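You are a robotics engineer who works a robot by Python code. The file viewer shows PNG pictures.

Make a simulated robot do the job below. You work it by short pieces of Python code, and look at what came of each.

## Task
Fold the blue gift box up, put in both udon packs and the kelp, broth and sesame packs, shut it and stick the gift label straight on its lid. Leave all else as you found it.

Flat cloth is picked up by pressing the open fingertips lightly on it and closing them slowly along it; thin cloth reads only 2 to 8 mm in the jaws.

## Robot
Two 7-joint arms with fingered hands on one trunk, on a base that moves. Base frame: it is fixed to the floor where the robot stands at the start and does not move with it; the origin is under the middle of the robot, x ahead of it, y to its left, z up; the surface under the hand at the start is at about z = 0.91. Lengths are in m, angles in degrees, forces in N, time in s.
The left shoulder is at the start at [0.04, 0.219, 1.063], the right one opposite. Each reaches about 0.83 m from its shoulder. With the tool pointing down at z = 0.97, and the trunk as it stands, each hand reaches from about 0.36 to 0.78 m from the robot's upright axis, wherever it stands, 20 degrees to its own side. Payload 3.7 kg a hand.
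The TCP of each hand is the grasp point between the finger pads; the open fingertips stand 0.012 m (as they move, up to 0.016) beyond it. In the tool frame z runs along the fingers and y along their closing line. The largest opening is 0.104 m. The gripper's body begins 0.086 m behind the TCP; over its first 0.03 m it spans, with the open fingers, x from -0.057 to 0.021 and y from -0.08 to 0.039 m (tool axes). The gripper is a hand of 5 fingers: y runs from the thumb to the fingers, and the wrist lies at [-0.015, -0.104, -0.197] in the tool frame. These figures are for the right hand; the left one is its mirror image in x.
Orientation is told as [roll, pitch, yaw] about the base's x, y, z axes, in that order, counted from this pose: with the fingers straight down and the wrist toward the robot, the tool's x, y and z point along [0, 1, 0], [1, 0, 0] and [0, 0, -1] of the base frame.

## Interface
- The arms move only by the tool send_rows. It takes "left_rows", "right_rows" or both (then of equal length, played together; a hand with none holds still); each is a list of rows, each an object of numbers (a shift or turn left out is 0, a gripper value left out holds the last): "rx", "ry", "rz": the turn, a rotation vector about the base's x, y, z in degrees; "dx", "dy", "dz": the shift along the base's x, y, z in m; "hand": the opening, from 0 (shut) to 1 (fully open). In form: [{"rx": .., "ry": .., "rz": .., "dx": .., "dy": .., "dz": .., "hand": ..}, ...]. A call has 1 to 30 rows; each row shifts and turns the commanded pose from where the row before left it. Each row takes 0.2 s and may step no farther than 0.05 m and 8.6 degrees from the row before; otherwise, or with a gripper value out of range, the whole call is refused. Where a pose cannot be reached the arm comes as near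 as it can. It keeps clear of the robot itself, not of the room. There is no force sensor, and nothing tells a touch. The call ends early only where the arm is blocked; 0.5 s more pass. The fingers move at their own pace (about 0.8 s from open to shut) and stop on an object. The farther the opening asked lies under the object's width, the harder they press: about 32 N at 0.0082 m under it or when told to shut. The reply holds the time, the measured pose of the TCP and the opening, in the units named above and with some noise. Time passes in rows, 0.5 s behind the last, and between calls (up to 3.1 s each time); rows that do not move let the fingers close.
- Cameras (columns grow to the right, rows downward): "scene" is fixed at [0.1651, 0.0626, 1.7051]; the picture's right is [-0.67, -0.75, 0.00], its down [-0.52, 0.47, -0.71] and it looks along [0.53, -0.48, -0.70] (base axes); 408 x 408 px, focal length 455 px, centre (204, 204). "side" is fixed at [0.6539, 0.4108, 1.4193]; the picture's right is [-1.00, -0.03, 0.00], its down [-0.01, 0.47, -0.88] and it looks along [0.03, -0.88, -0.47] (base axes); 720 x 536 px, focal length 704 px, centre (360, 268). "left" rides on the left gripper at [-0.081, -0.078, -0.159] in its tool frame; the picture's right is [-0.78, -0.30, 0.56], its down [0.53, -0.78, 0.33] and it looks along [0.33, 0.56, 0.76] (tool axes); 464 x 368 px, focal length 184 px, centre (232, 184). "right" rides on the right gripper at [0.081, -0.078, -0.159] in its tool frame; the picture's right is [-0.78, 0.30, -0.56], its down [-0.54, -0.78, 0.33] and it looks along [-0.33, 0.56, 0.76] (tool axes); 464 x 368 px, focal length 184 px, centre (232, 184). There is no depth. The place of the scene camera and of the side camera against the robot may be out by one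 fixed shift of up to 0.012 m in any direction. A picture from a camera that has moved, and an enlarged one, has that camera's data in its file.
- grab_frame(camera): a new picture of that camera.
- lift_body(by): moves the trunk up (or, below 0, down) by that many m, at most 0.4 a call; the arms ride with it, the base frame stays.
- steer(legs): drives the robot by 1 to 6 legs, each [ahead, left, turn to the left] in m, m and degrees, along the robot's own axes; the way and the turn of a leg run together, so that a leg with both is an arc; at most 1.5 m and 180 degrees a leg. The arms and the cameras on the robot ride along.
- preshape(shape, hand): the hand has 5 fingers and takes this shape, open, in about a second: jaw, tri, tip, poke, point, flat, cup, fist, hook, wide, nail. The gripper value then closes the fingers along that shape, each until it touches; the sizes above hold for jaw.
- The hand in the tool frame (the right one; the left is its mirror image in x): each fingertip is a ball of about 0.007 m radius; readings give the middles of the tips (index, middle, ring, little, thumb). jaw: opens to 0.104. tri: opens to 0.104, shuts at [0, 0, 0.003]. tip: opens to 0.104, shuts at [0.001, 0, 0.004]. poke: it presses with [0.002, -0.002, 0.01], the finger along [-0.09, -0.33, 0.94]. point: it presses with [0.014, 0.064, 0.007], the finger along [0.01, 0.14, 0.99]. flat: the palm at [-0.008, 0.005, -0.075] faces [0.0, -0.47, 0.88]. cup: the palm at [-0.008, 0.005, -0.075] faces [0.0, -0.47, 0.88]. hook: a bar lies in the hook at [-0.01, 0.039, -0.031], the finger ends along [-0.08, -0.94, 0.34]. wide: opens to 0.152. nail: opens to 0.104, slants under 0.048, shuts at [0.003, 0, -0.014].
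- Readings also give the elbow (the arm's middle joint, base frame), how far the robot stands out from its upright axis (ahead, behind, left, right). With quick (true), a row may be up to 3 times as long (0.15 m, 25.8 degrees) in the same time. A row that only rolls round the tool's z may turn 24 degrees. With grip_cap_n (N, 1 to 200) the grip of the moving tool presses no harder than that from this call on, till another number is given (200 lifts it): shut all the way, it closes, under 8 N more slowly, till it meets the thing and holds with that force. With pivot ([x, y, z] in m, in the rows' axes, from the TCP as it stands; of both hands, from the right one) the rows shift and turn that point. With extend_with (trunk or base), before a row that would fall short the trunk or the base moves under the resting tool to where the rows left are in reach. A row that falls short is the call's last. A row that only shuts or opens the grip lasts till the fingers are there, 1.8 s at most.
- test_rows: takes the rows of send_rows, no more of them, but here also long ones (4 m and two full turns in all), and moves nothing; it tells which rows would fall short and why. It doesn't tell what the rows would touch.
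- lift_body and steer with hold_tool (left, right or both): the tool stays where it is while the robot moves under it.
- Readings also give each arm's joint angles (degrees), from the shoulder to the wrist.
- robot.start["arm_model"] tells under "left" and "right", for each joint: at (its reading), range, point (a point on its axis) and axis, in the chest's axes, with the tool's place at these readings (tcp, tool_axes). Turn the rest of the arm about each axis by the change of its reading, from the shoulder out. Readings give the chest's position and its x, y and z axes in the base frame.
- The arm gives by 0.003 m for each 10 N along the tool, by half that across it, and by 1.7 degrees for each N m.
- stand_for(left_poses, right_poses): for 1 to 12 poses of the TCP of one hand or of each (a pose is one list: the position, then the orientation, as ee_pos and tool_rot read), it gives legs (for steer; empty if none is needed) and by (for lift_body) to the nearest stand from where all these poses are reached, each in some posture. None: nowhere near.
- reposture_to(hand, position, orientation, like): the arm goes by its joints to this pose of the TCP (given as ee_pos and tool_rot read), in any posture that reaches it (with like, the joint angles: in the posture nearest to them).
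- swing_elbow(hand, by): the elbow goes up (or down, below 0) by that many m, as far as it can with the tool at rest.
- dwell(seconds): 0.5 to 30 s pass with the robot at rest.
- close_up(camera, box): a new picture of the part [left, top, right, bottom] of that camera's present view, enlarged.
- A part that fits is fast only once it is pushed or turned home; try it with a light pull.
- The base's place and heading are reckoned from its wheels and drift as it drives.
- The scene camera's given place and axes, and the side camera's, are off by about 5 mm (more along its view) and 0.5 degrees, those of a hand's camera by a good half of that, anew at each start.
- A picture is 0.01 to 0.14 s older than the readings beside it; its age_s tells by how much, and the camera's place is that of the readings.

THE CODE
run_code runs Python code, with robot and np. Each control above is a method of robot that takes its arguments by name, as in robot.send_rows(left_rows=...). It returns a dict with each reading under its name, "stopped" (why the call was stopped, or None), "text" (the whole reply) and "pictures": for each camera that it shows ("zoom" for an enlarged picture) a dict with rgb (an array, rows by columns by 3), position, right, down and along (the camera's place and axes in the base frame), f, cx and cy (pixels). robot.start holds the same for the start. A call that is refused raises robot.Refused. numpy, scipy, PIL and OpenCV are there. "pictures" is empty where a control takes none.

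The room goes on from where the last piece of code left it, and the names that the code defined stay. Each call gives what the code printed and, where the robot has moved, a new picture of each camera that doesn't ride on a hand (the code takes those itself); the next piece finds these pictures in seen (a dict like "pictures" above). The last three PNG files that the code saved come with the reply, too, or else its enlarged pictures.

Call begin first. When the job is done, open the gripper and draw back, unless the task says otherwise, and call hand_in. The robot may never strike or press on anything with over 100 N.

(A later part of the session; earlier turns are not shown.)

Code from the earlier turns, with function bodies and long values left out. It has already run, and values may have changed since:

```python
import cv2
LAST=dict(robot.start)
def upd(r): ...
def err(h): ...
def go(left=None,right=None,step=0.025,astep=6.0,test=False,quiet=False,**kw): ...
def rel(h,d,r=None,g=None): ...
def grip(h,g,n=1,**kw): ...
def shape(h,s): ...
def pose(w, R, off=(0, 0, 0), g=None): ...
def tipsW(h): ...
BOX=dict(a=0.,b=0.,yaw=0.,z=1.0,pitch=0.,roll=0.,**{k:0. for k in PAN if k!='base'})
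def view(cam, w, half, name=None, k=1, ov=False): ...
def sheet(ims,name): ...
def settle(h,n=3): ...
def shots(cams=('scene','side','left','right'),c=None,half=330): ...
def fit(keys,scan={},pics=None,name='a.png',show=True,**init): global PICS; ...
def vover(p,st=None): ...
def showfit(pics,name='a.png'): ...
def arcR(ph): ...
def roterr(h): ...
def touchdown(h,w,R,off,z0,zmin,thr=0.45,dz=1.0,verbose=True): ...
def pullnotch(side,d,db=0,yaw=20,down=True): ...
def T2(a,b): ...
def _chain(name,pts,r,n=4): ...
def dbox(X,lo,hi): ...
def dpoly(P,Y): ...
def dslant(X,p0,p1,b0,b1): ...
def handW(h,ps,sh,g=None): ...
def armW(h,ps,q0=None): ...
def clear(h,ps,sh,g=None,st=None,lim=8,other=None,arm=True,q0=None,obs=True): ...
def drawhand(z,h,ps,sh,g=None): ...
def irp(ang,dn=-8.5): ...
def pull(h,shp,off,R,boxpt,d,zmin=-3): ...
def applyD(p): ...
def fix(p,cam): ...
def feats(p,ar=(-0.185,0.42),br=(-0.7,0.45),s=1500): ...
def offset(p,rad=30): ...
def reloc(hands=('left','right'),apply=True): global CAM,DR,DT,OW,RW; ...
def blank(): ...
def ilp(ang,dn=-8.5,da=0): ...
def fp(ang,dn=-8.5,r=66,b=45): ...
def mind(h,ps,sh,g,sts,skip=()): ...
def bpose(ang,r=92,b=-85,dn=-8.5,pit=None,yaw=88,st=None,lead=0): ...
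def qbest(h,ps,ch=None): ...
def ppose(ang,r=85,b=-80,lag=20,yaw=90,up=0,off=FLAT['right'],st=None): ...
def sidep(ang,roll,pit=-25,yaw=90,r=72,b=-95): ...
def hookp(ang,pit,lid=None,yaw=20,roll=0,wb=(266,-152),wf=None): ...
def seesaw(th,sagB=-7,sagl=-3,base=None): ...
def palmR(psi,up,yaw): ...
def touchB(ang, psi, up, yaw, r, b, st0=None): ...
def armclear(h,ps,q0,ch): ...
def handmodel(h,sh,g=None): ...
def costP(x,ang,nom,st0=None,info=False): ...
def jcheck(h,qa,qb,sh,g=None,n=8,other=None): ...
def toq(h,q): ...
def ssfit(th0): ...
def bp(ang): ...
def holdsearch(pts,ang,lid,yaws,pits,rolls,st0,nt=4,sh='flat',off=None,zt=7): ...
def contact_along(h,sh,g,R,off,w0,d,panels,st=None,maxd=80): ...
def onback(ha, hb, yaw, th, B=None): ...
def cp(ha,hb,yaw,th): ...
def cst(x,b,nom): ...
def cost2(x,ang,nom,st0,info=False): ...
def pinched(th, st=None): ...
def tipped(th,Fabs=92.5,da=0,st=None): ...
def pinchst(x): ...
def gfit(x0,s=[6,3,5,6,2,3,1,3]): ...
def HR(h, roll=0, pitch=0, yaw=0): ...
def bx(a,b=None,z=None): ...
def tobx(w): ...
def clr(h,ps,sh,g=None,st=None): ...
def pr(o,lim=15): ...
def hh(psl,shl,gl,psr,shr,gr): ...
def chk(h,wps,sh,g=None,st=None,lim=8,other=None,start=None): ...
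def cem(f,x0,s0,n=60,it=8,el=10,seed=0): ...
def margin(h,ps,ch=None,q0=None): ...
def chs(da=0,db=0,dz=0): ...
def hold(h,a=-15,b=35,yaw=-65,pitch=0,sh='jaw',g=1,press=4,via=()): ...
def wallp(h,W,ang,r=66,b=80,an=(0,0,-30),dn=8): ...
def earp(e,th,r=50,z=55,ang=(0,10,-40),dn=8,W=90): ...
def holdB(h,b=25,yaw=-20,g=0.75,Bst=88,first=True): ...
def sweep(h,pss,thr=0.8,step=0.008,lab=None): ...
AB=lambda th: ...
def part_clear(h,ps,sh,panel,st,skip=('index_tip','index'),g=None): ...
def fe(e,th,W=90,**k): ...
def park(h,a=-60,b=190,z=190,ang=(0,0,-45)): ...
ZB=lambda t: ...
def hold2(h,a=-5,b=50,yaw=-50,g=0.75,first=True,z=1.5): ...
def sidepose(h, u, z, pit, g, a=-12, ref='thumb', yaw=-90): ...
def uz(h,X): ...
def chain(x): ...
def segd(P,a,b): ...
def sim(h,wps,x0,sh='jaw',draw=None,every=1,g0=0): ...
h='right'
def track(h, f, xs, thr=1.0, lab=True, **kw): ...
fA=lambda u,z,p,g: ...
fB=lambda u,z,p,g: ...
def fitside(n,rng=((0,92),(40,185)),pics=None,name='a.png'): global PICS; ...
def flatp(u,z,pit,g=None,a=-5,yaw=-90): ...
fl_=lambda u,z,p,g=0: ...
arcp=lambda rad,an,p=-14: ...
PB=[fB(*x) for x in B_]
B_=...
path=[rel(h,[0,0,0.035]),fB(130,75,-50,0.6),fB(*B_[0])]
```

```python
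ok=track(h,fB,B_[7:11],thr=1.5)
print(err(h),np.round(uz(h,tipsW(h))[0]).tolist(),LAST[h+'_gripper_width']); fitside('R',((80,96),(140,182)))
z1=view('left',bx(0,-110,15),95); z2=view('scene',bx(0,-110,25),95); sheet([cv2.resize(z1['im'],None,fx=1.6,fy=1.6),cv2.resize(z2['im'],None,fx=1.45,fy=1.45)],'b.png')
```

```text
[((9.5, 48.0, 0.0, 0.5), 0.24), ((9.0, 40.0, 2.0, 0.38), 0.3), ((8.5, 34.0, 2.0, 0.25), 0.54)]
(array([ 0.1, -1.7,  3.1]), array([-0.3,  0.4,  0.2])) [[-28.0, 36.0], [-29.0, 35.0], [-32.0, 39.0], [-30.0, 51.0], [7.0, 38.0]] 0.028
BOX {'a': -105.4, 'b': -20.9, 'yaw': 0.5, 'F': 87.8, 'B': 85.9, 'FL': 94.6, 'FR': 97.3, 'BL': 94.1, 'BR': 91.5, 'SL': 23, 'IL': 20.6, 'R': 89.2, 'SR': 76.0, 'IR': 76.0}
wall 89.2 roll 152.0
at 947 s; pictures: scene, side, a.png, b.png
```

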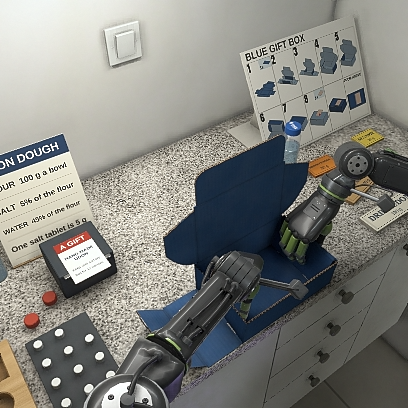

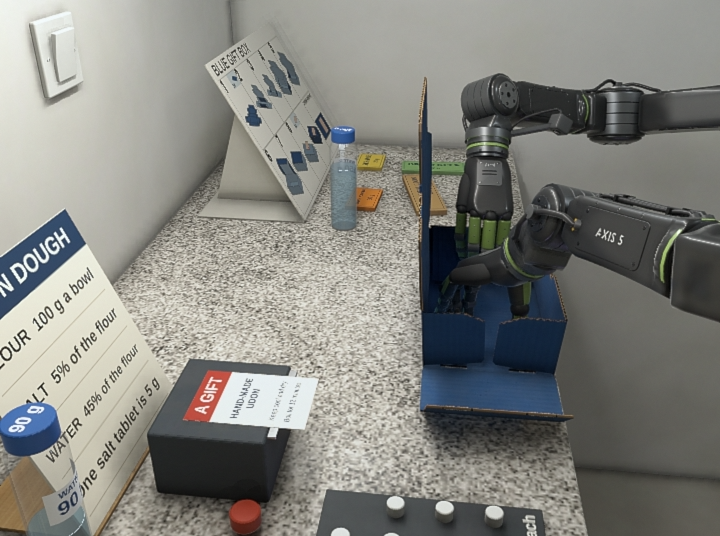

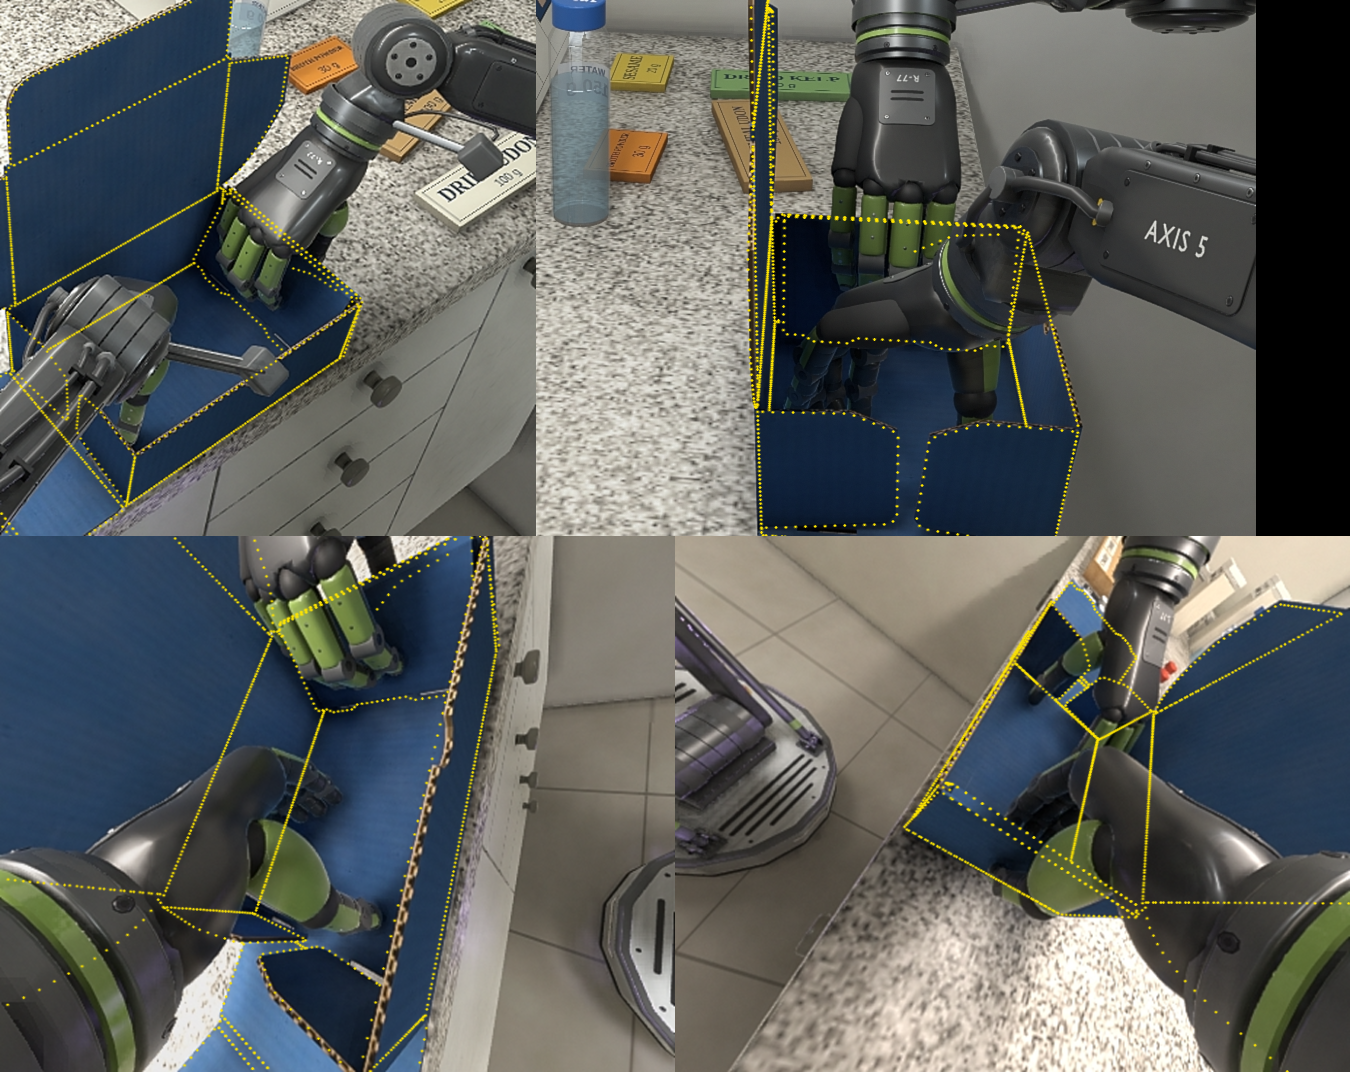

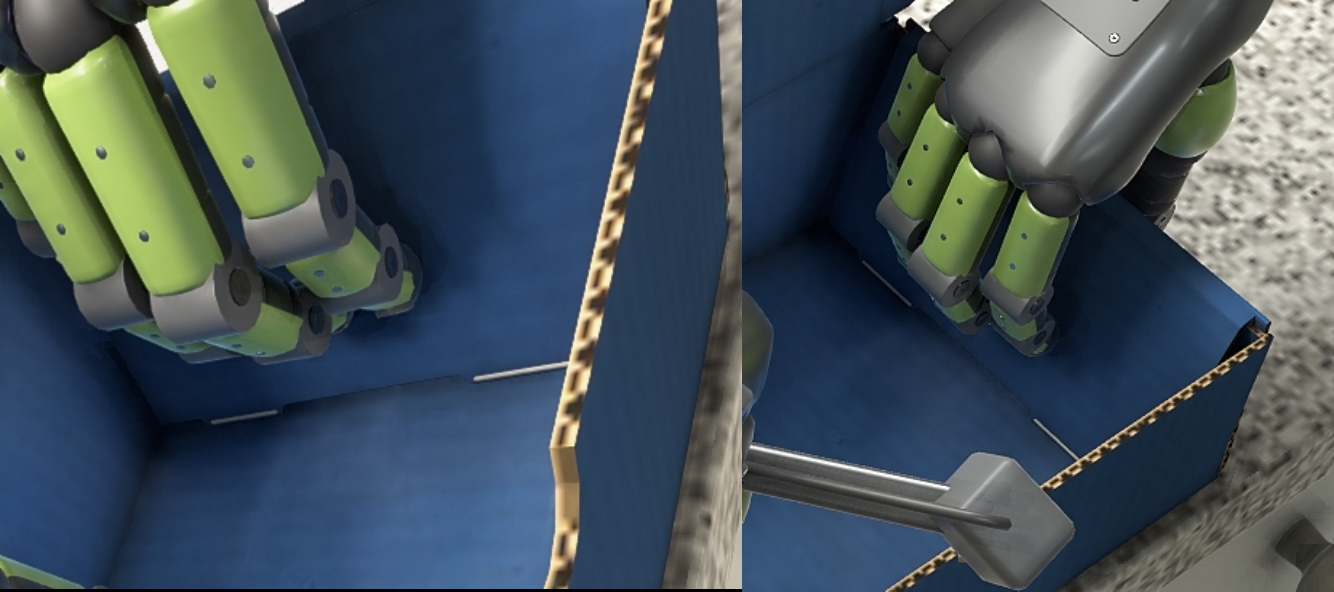

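```python
ok=track(h,fB,(B_[10],(8,31,0,0.16),(8,30,0,0.08)),thr=2.0,grip_cap_n=20)
print(err(h),np.round(uz(h,tipsW(h))[0]).tolist(),LAST[h+'_gripper_width'])
grip(h,0,3); print(err(h),np.round(uz(h,tipsW(h))[0]).tolist(),LAST[h+'_gripper_width'])
fitside('R',((80,96),(160,184)))
z1=view('left',bx(0,-110,15),95); z2=view('scene',bx(0,-110,25),95); sheet([cv2.resize(z1['im'],None,fx=1.6,fy=1.6),cv2.resize(z2['im'],None,fx=1.45,fy=1.45)],'b.png')
```

```text
[((8.0, 31.0, 0.0, 0.16), 0.29), ((8.0, 30.0, 0.0, 0.08), 0.26)]
(array([1.7, 3.1, 5.2]), array([-0. , -0.2,  0.2])) [[-23.0, 35.0], [-25.0, 36.0], [-24.0, 38.0], [-23.0, 50.0], [8.0, 36.0]] 0.0224
(array([1.6, 3.1, 5.2]), array([ 0.1, -0.2,  0.2])) [[-23.0, 35.0], [-25.0, 36.0], [-24.0, 40.0], [-23.0, 50.0], [8.0, 36.0]] 0.0224
BOX {'a': -104.8, 'b': -21.7, 'yaw': 0.6, 'F': 88.2, 'B': 86.0, 'FL': 94.6, 'FR': 97.3, 'BL': 94.1, 'BR': 91.5, 'SL': 23, 'IL': 20.6, 'R': 88.3, 'SR': 79.8, 'IR': 79.9}
wall 88.3 roll 159.6
at 950 s; pictures: scene, side, a.png, b.png
```

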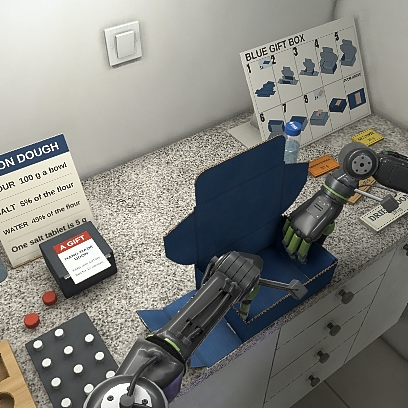

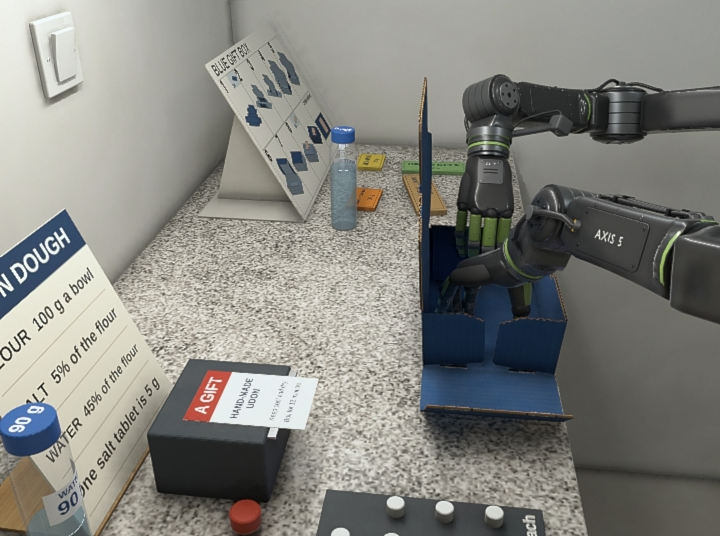

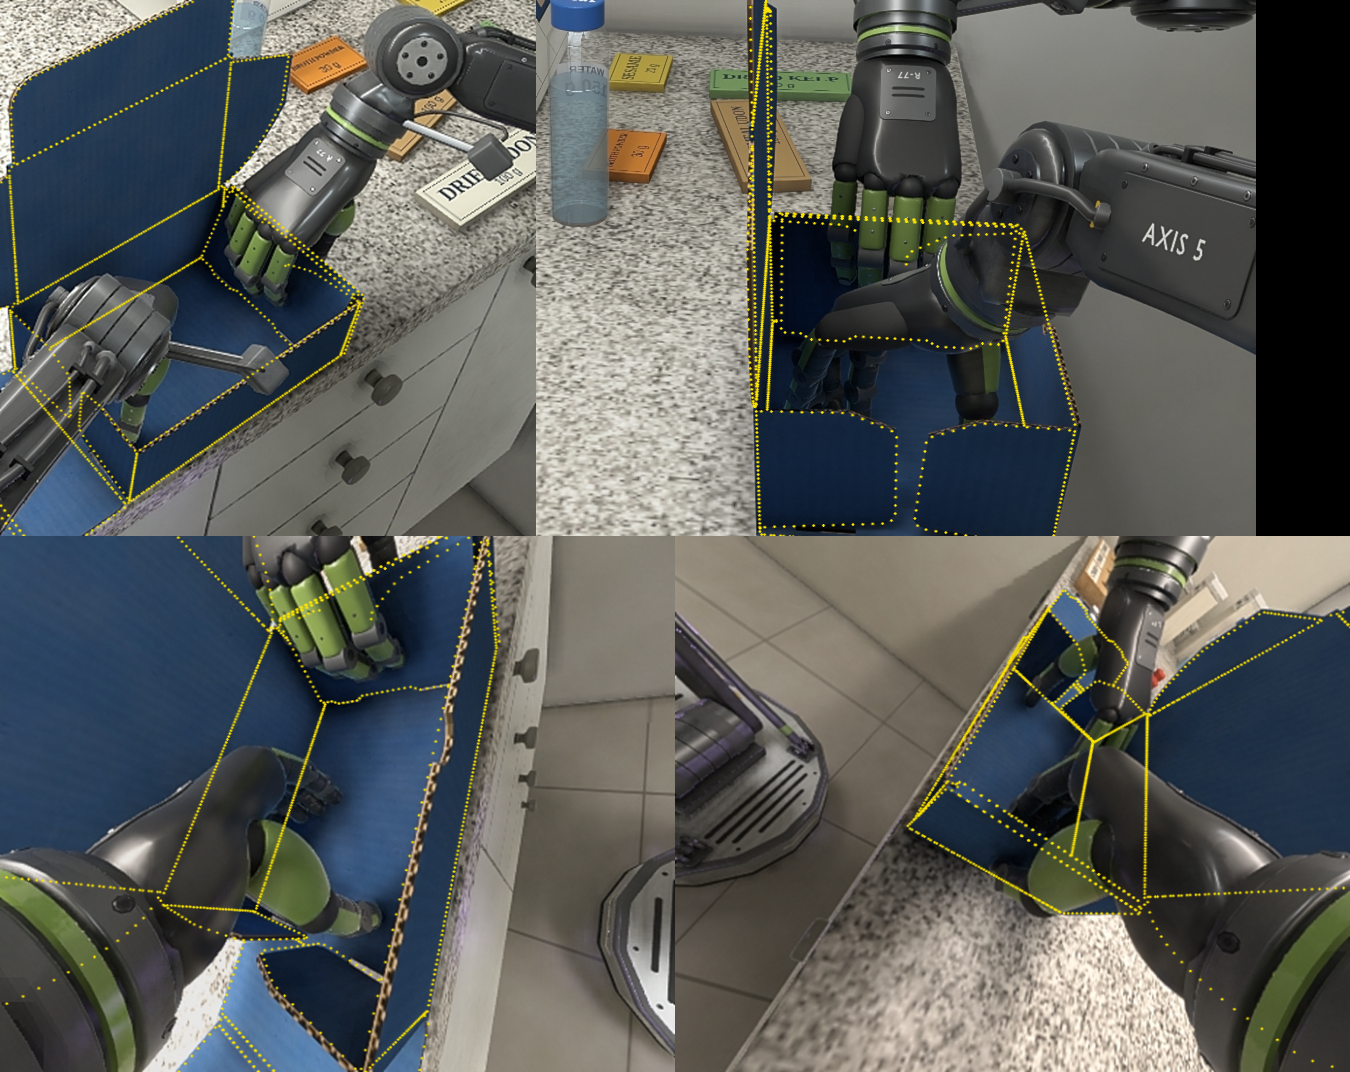

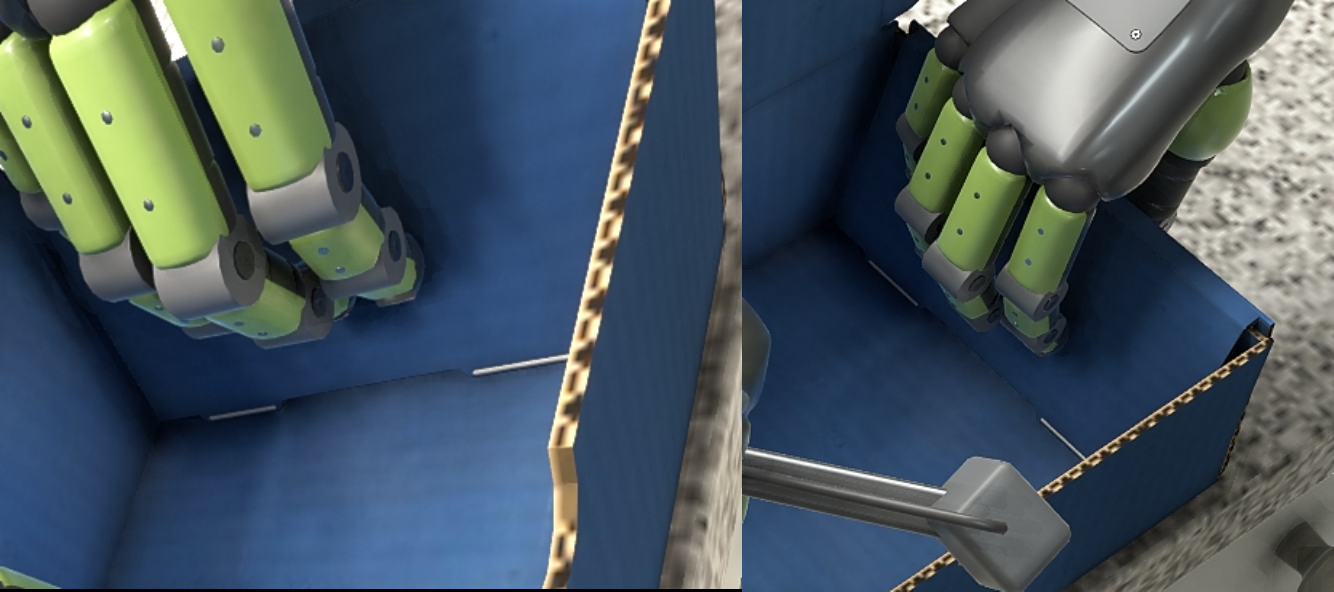

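```python
def zz(cam,w,half,k=2):
    z=view(cam,w,half,k=k); return z
za=zz('left',bx(-32,-90,4),30); zb=zz('scene',bx(-32,-90,4),45); zc=zz('left',bx(40,-90,4),30); zd=zz('scene',bx(40,-90,4),45)
sheet([za['im'],zb['im']],'a.png'); sheet([zc['im'],zd['im']],'b.png')
ze=zz('scene',bx(-70,-115,72),45); zf=zz('side',bx(65,-115,60),60,1); zg=zz('right',bx(-60,-115,70),35,1); sheet([ze['im'],zf['im'],zg['im']],'c.png')
```

```text
at 950 s; pictures: a.png, b.png, c.png
```

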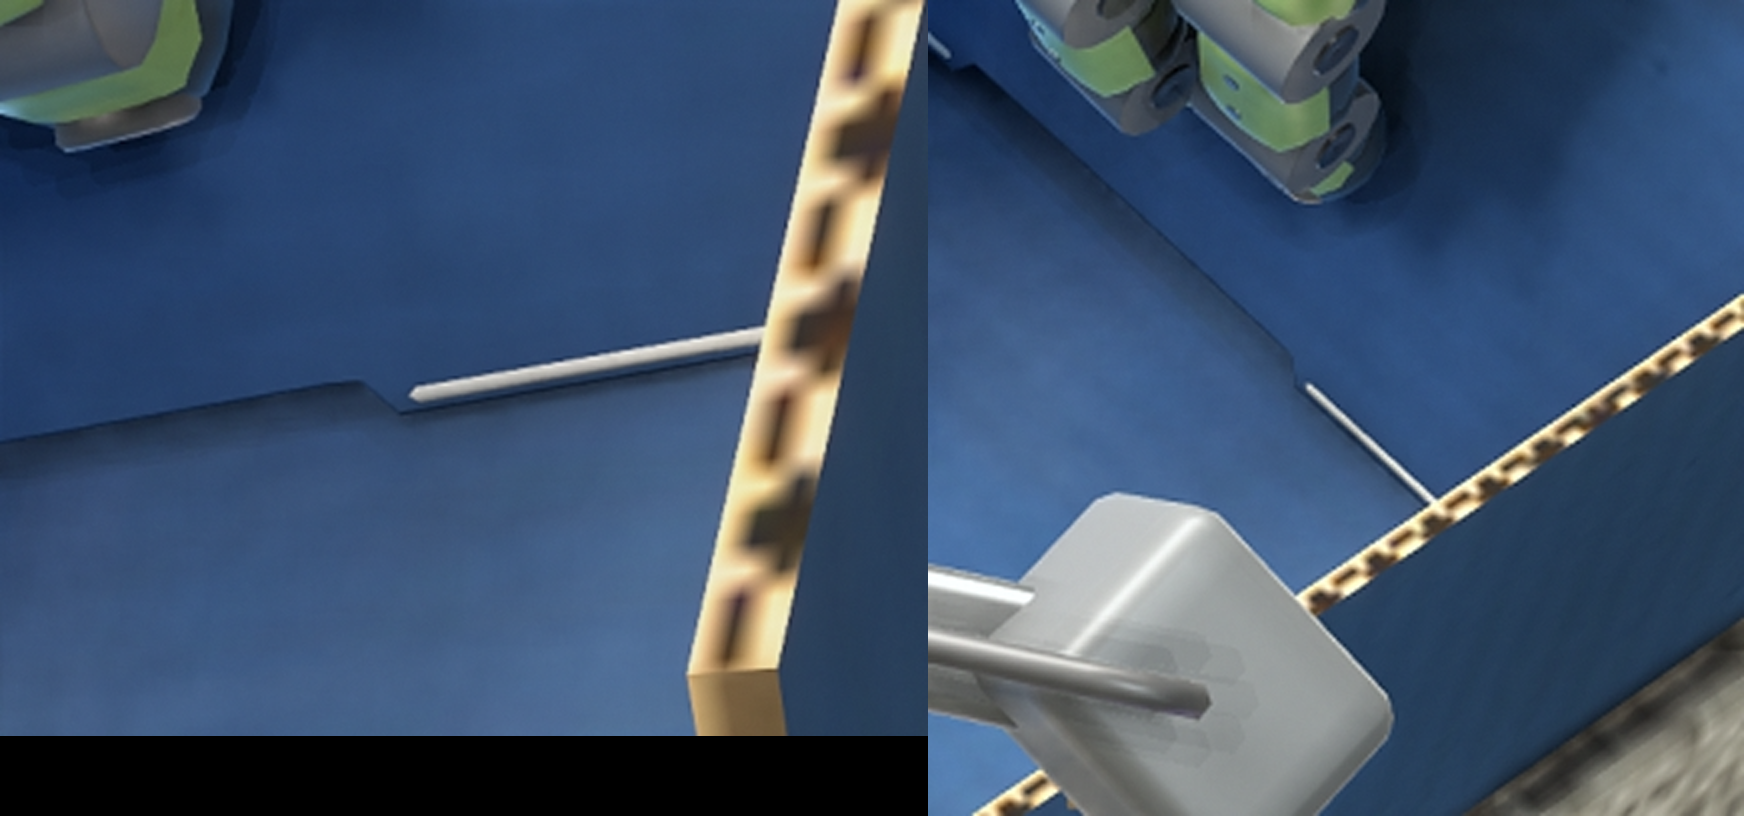

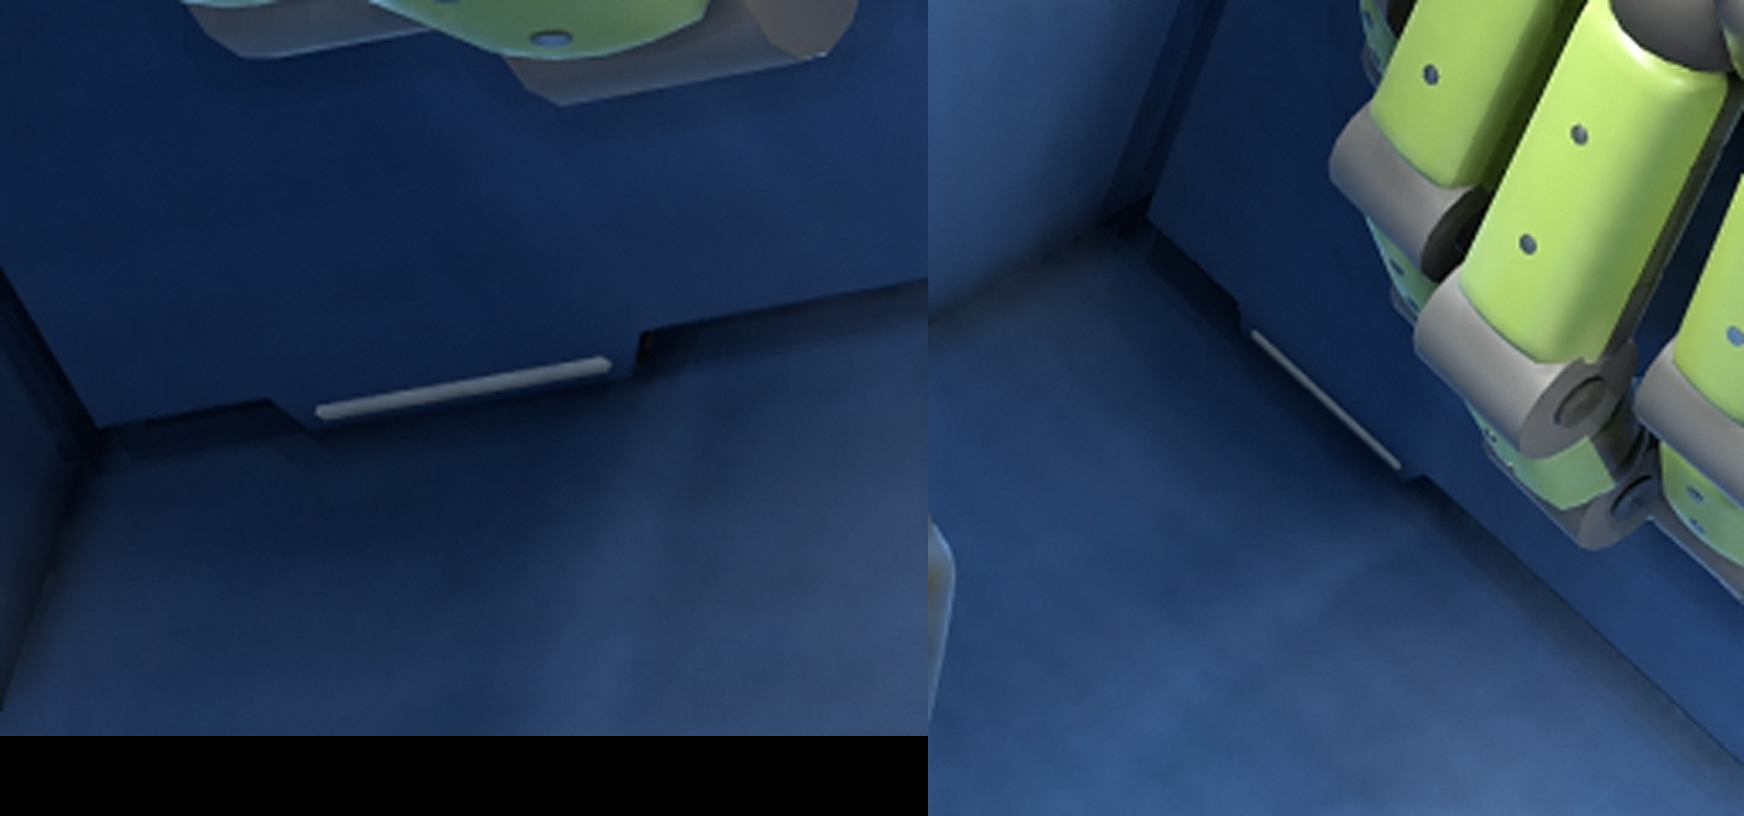

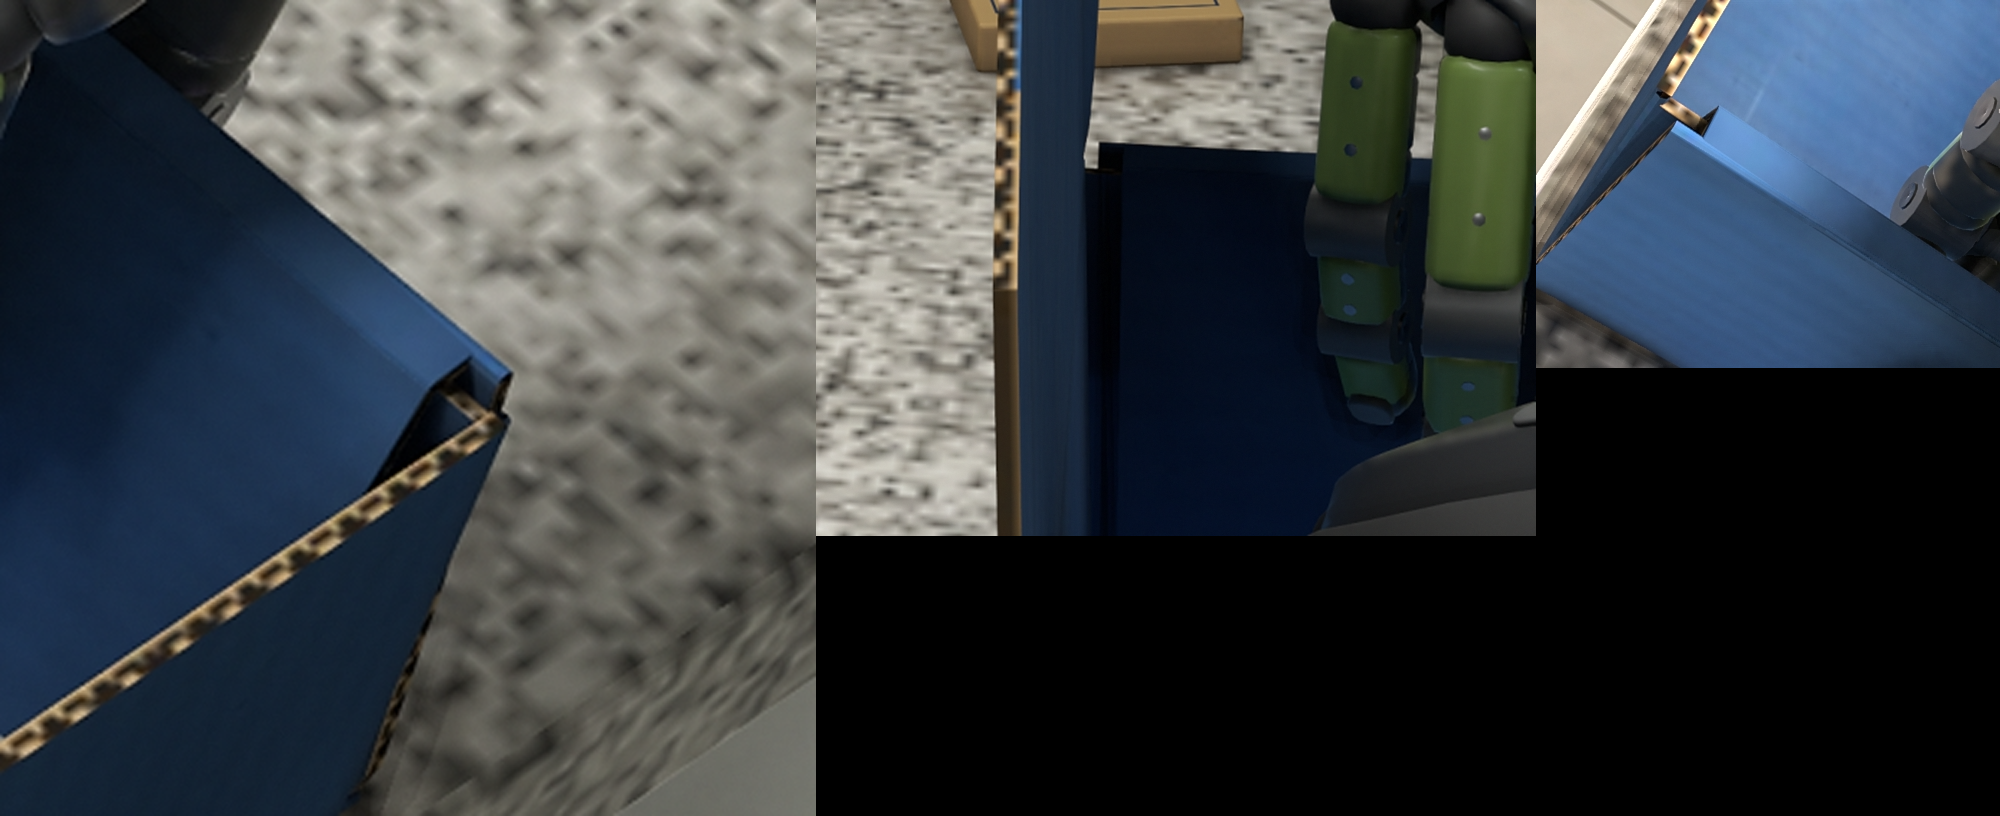

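```python
for z,p in((33,0),(36,-1),(38,-3),(39,-6)):
    go(right=pose(bx(-12,-(119.5-5),z),HR(h,0,p,-90),(0,0,3),0),quiet=True); upd(robot.dwell(seconds=0.5))
    print(z,p,err(h),np.round(uz(h,tipsW(h))[0]).tolist(),LAST[h+'_gripper_width'])
    if LAST[h+'_gripper_width']<0.011: break
fitside('R',((80,96),(160,184)))
z1=view('left',bx(0,-110,15),95); z2=view('scene',bx(0,-110,25),95); sheet([cv2.resize(z1['im'],None,fx=1.6,fy=1.6),cv2.resize(z2['im'],None,fx=1.45,fy=1.45)],'b.png')
```

```text
33 0 (array([0.5, 2.3, 2.3]), array([-0.1, -0.1,  0. ])) [[-24.0, 35.0], [-26.0, 36.0], [-25.0, 40.0], [-24.0, 50.0], [8.0, 36.0]] 0.0224
36 -1 (array([0.3, 1.9, 0.6]), array([-0.3,  0.2,  0.1])) [[-25.0, 35.0], [-24.0, 37.0], [-24.0, 40.0], [-21.0, 52.0], [8.0, 37.0]] 0.0218
38 -3 (array([ 0.5,  1. , -0.3]), array([-0.3, -0.1,  0.2])) [[-21.0, 37.0], [-22.0, 39.0], [-22.0, 43.0], [-19.0, 53.0], [9.0, 38.0]] 0.0193
39 -6 (array([-0.2,  2.5, -0.3]), array([-0.5,  0. ,  0.2])) [[-21.0, 39.0], [-21.0, 41.0], [-22.0, 46.0], [-19.0, 55.0], [6.0, 38.0]] 0.0172
BOX {'a': -105.0, 'b': -21.2, 'yaw': 0.4, 'F': 88.1, 'B': 86.1, 'FL': 94.6, 'FR': 97.3, 'BL': 94.1, 'BR': 91.5, 'SL': 23, 'IL': 20.6, 'R': 88.7, 'SR': 79.8, 'IR': 79.9}
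wall 88.7 roll 159.8
at 955 s; pictures: scene, side, a.png, b.png
```

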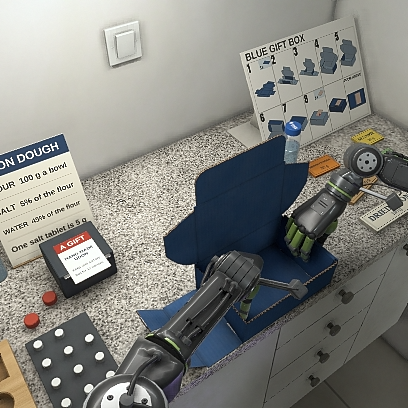

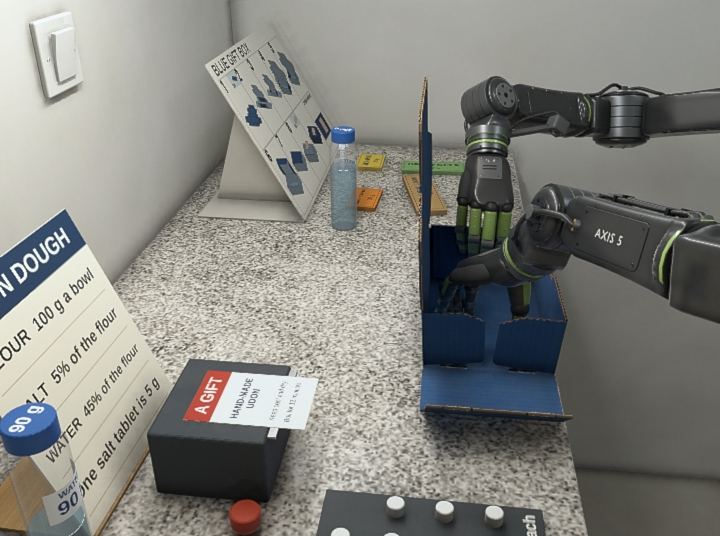

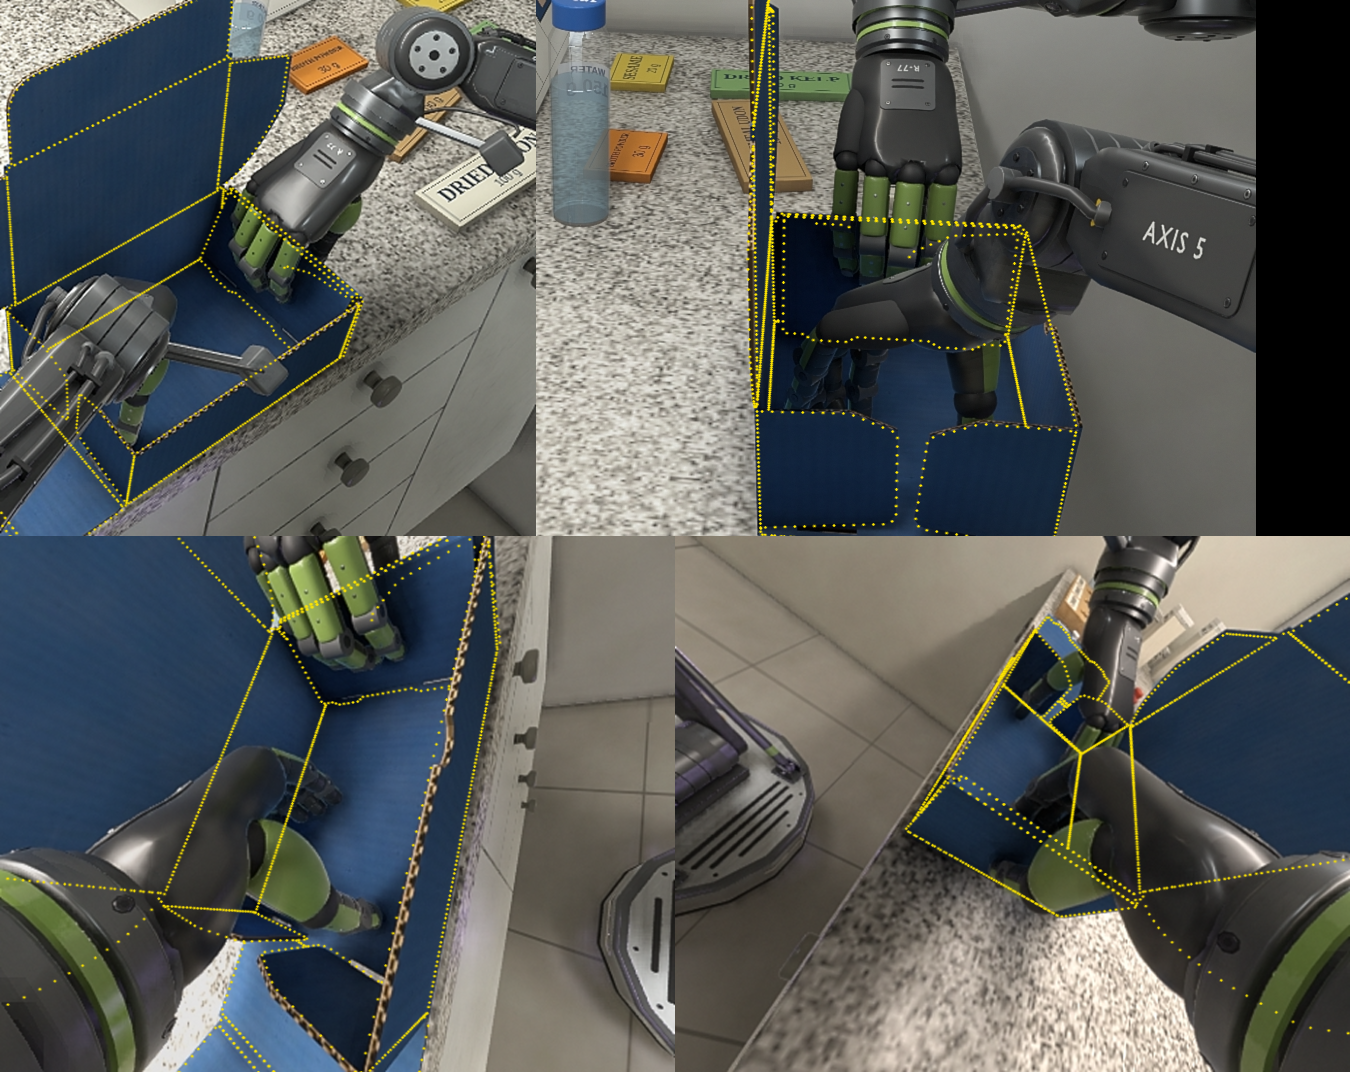

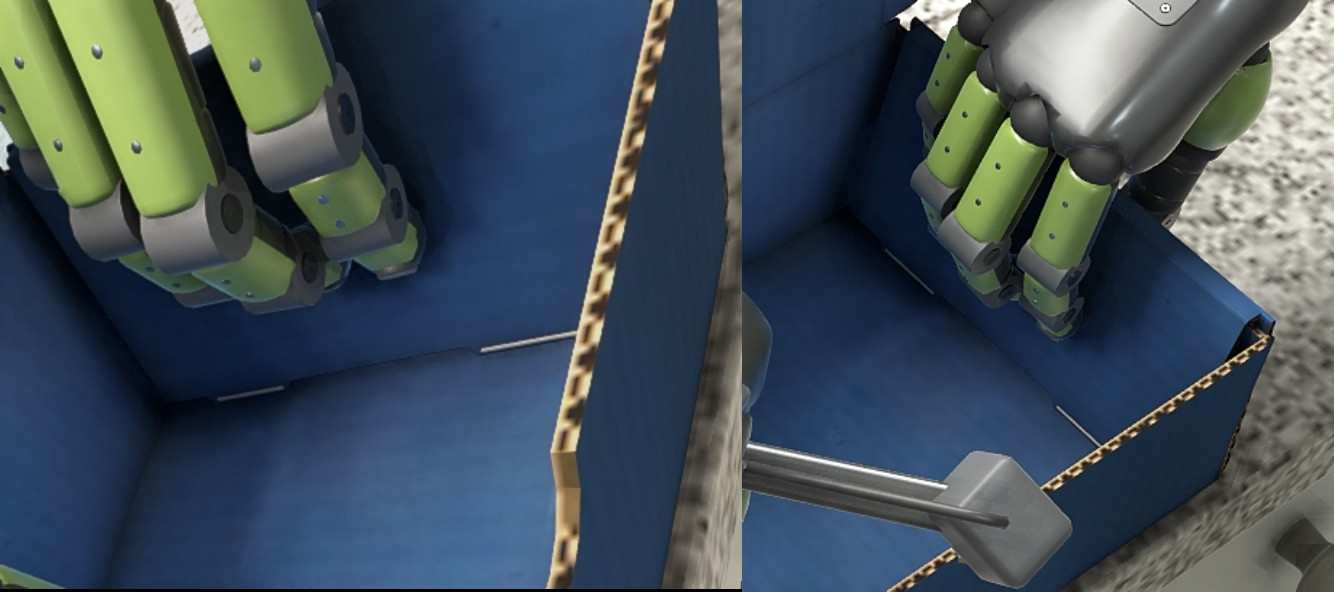

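```python
for z,p in((40,-9),(41,-12),(42,-15),(43,-18)):
    go(right=pose(bx(-12,-(119.5-3.5),z),HR(h,0,p,-90),(0,0,3),0),quiet=True); upd(robot.dwell(seconds=0.5))
    print(z,p,err(h),np.round(uz(h,tipsW(h))[0]).tolist(),LAST[h+'_gripper_width'])
    if LAST[h+'_gripper_width']<0.009: break
z1=view('left',bx(0,-110,15),95); z2=view('scene',bx(0,-110,25),95); sheet([cv2.resize(z1['im'],None,fx=1.6,fy=1.6),cv2.resize(z2['im'],None,fx=1.45,fy=1.45)],'b.png')
```

```text
40 -9 (array([0.3, 2. , 0.8]), array([-0.4, -0.1,  0.2])) [[-19.0, 41.0], [-18.0, 43.0], [-19.0, 47.0], [-16.0, 58.0], [8.0, 39.0]] 0.0124
41 -12 (array([ 1. ,  1.1, -1.9]), array([-0.4,  0.1,  0.5])) [[-17.0, 41.0], [-17.0, 41.0], [-17.0, 45.0], [-15.0, 58.0], [9.0, 37.0]] 0.012
42 -15 (array([-0.3,  1.1,  2.8]), array([-0.2,  0.1,  0.3])) [[-14.0, 48.0], [-15.0, 48.0], [-16.0, 53.0], [-14.0, 62.0], [7.0, 42.0]] 0.0111
43 -18 (array([-0.8,  1.1,  2. ]), array([-0.4,  0.1,  0.2])) [[-12.0, 48.0], [-13.0, 49.0], [-15.0, 52.0], [-13.0, 62.0], [7.0, 41.0]] 0.0086
at 960 s; pictures: scene, side, b.png
```

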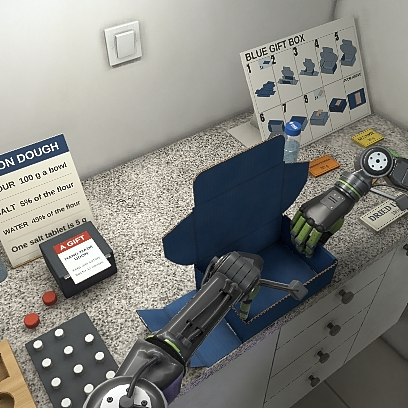

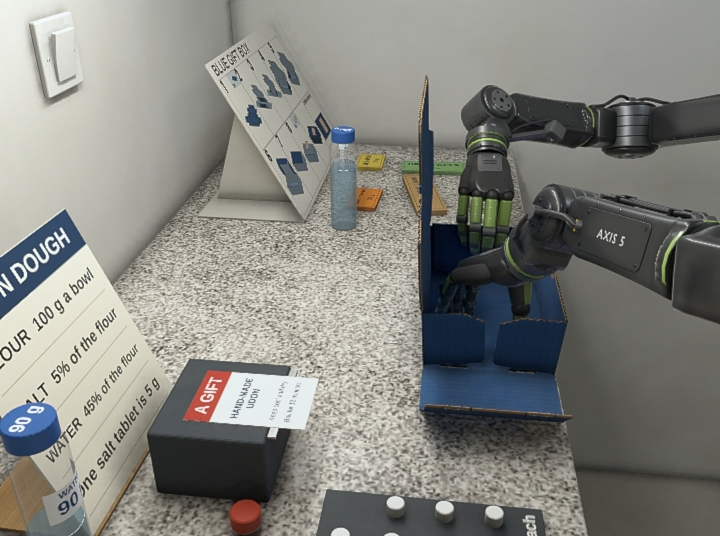

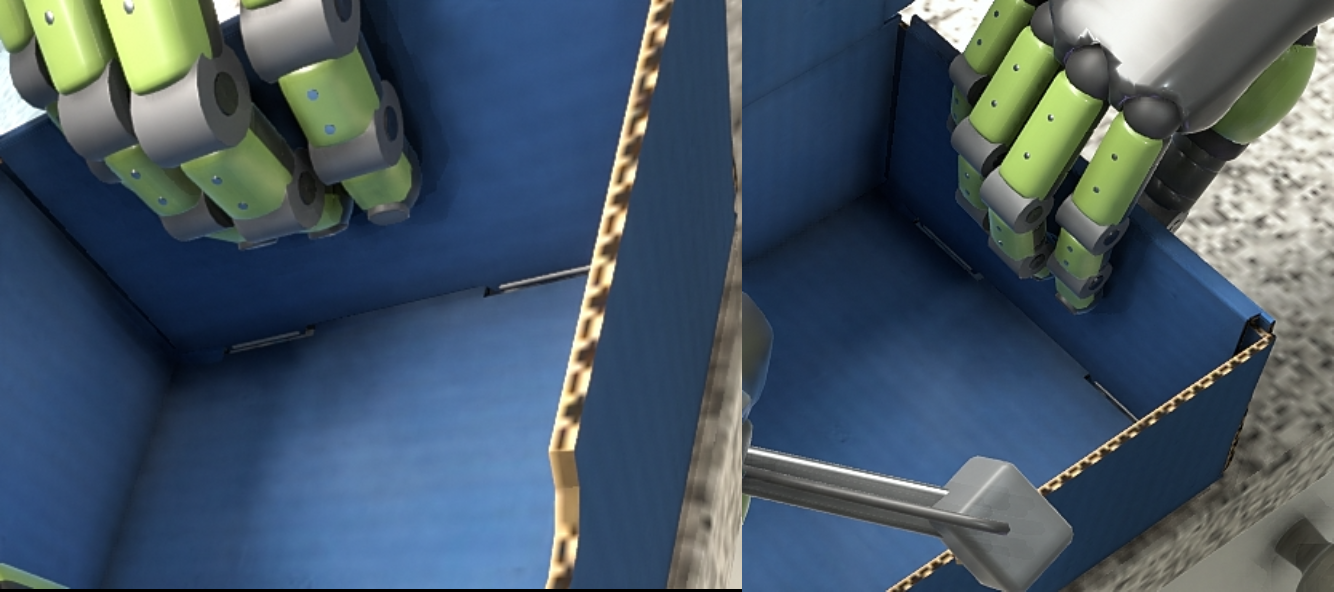

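```python
for z,p in((41,-14),(39,-10),(37,-7)):
    go(right=pose(bx(-12,-(119.5-3.5),z),HR(h,0,p,-90),(0,0,3),0),quiet=True); upd(robot.dwell(seconds=0.5))
    print(z,p,err(h),np.round(uz(h,tipsW(h))[0]).tolist(),LAST[h+'_gripper_width'])
za=zz('left',bx(-32,-112,4),30); zc=zz('left',bx(40,-112,4),30); sheet([zc['im'],za['im']],'a.png')
for g in(0.12,0.17,0.24,0.32): grip(h,g,2)
go(right=rel(h,[0,0,0.004]),quiet=True)
za=zz('left',bx(-32,-112,4),30); zc=zz('left',bx(40,-112,4),30); sheet([zc['im'],za['im']],'b.png')
fitside('R',((80,96),(150,184)),name='c.png')
```

```text
41 -14 (array([-0.5,  1.2,  2.2]), array([-0.1,  0.1,  0.4])) [[-13.0, 45.0], [-13.0, 46.0], [-15.0, 49.0], [-12.0, 62.0], [7.0, 40.0]] 0.0079
39 -10 (array([-2.1,  0.6,  2. ]), array([0.2, 0.2, 0.2])) [[-12.0, 43.0], [-13.0, 44.0], [-13.0, 46.0], [-12.0, 59.0], [7.0, 39.0]] 0.0077
37 -7 (array([-0. ,  1.5,  4.5]), array([-0.3,  0.1,  0.2])) [[-13.0, 42.0], [-14.0, 45.0], [-14.0, 46.0], [-14.0, 58.0], [6.0, 40.0]] 0.0073
BOX {'a': -105.4, 'b': -20.8, 'yaw': 0.1, 'F': 87.9, 'B': 86.0, 'FL': 94.6, 'FR': 97.3, 'BL': 94.1, 'BR': 91.5, 'SL': 23, 'IL': 20.6, 'R': 88.3, 'SR': 89.8, 'IR': 89.9}
wall 88.3 roll 179.7
at 970 s; pictures: scene, side, a.png, b.png, c.png
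```

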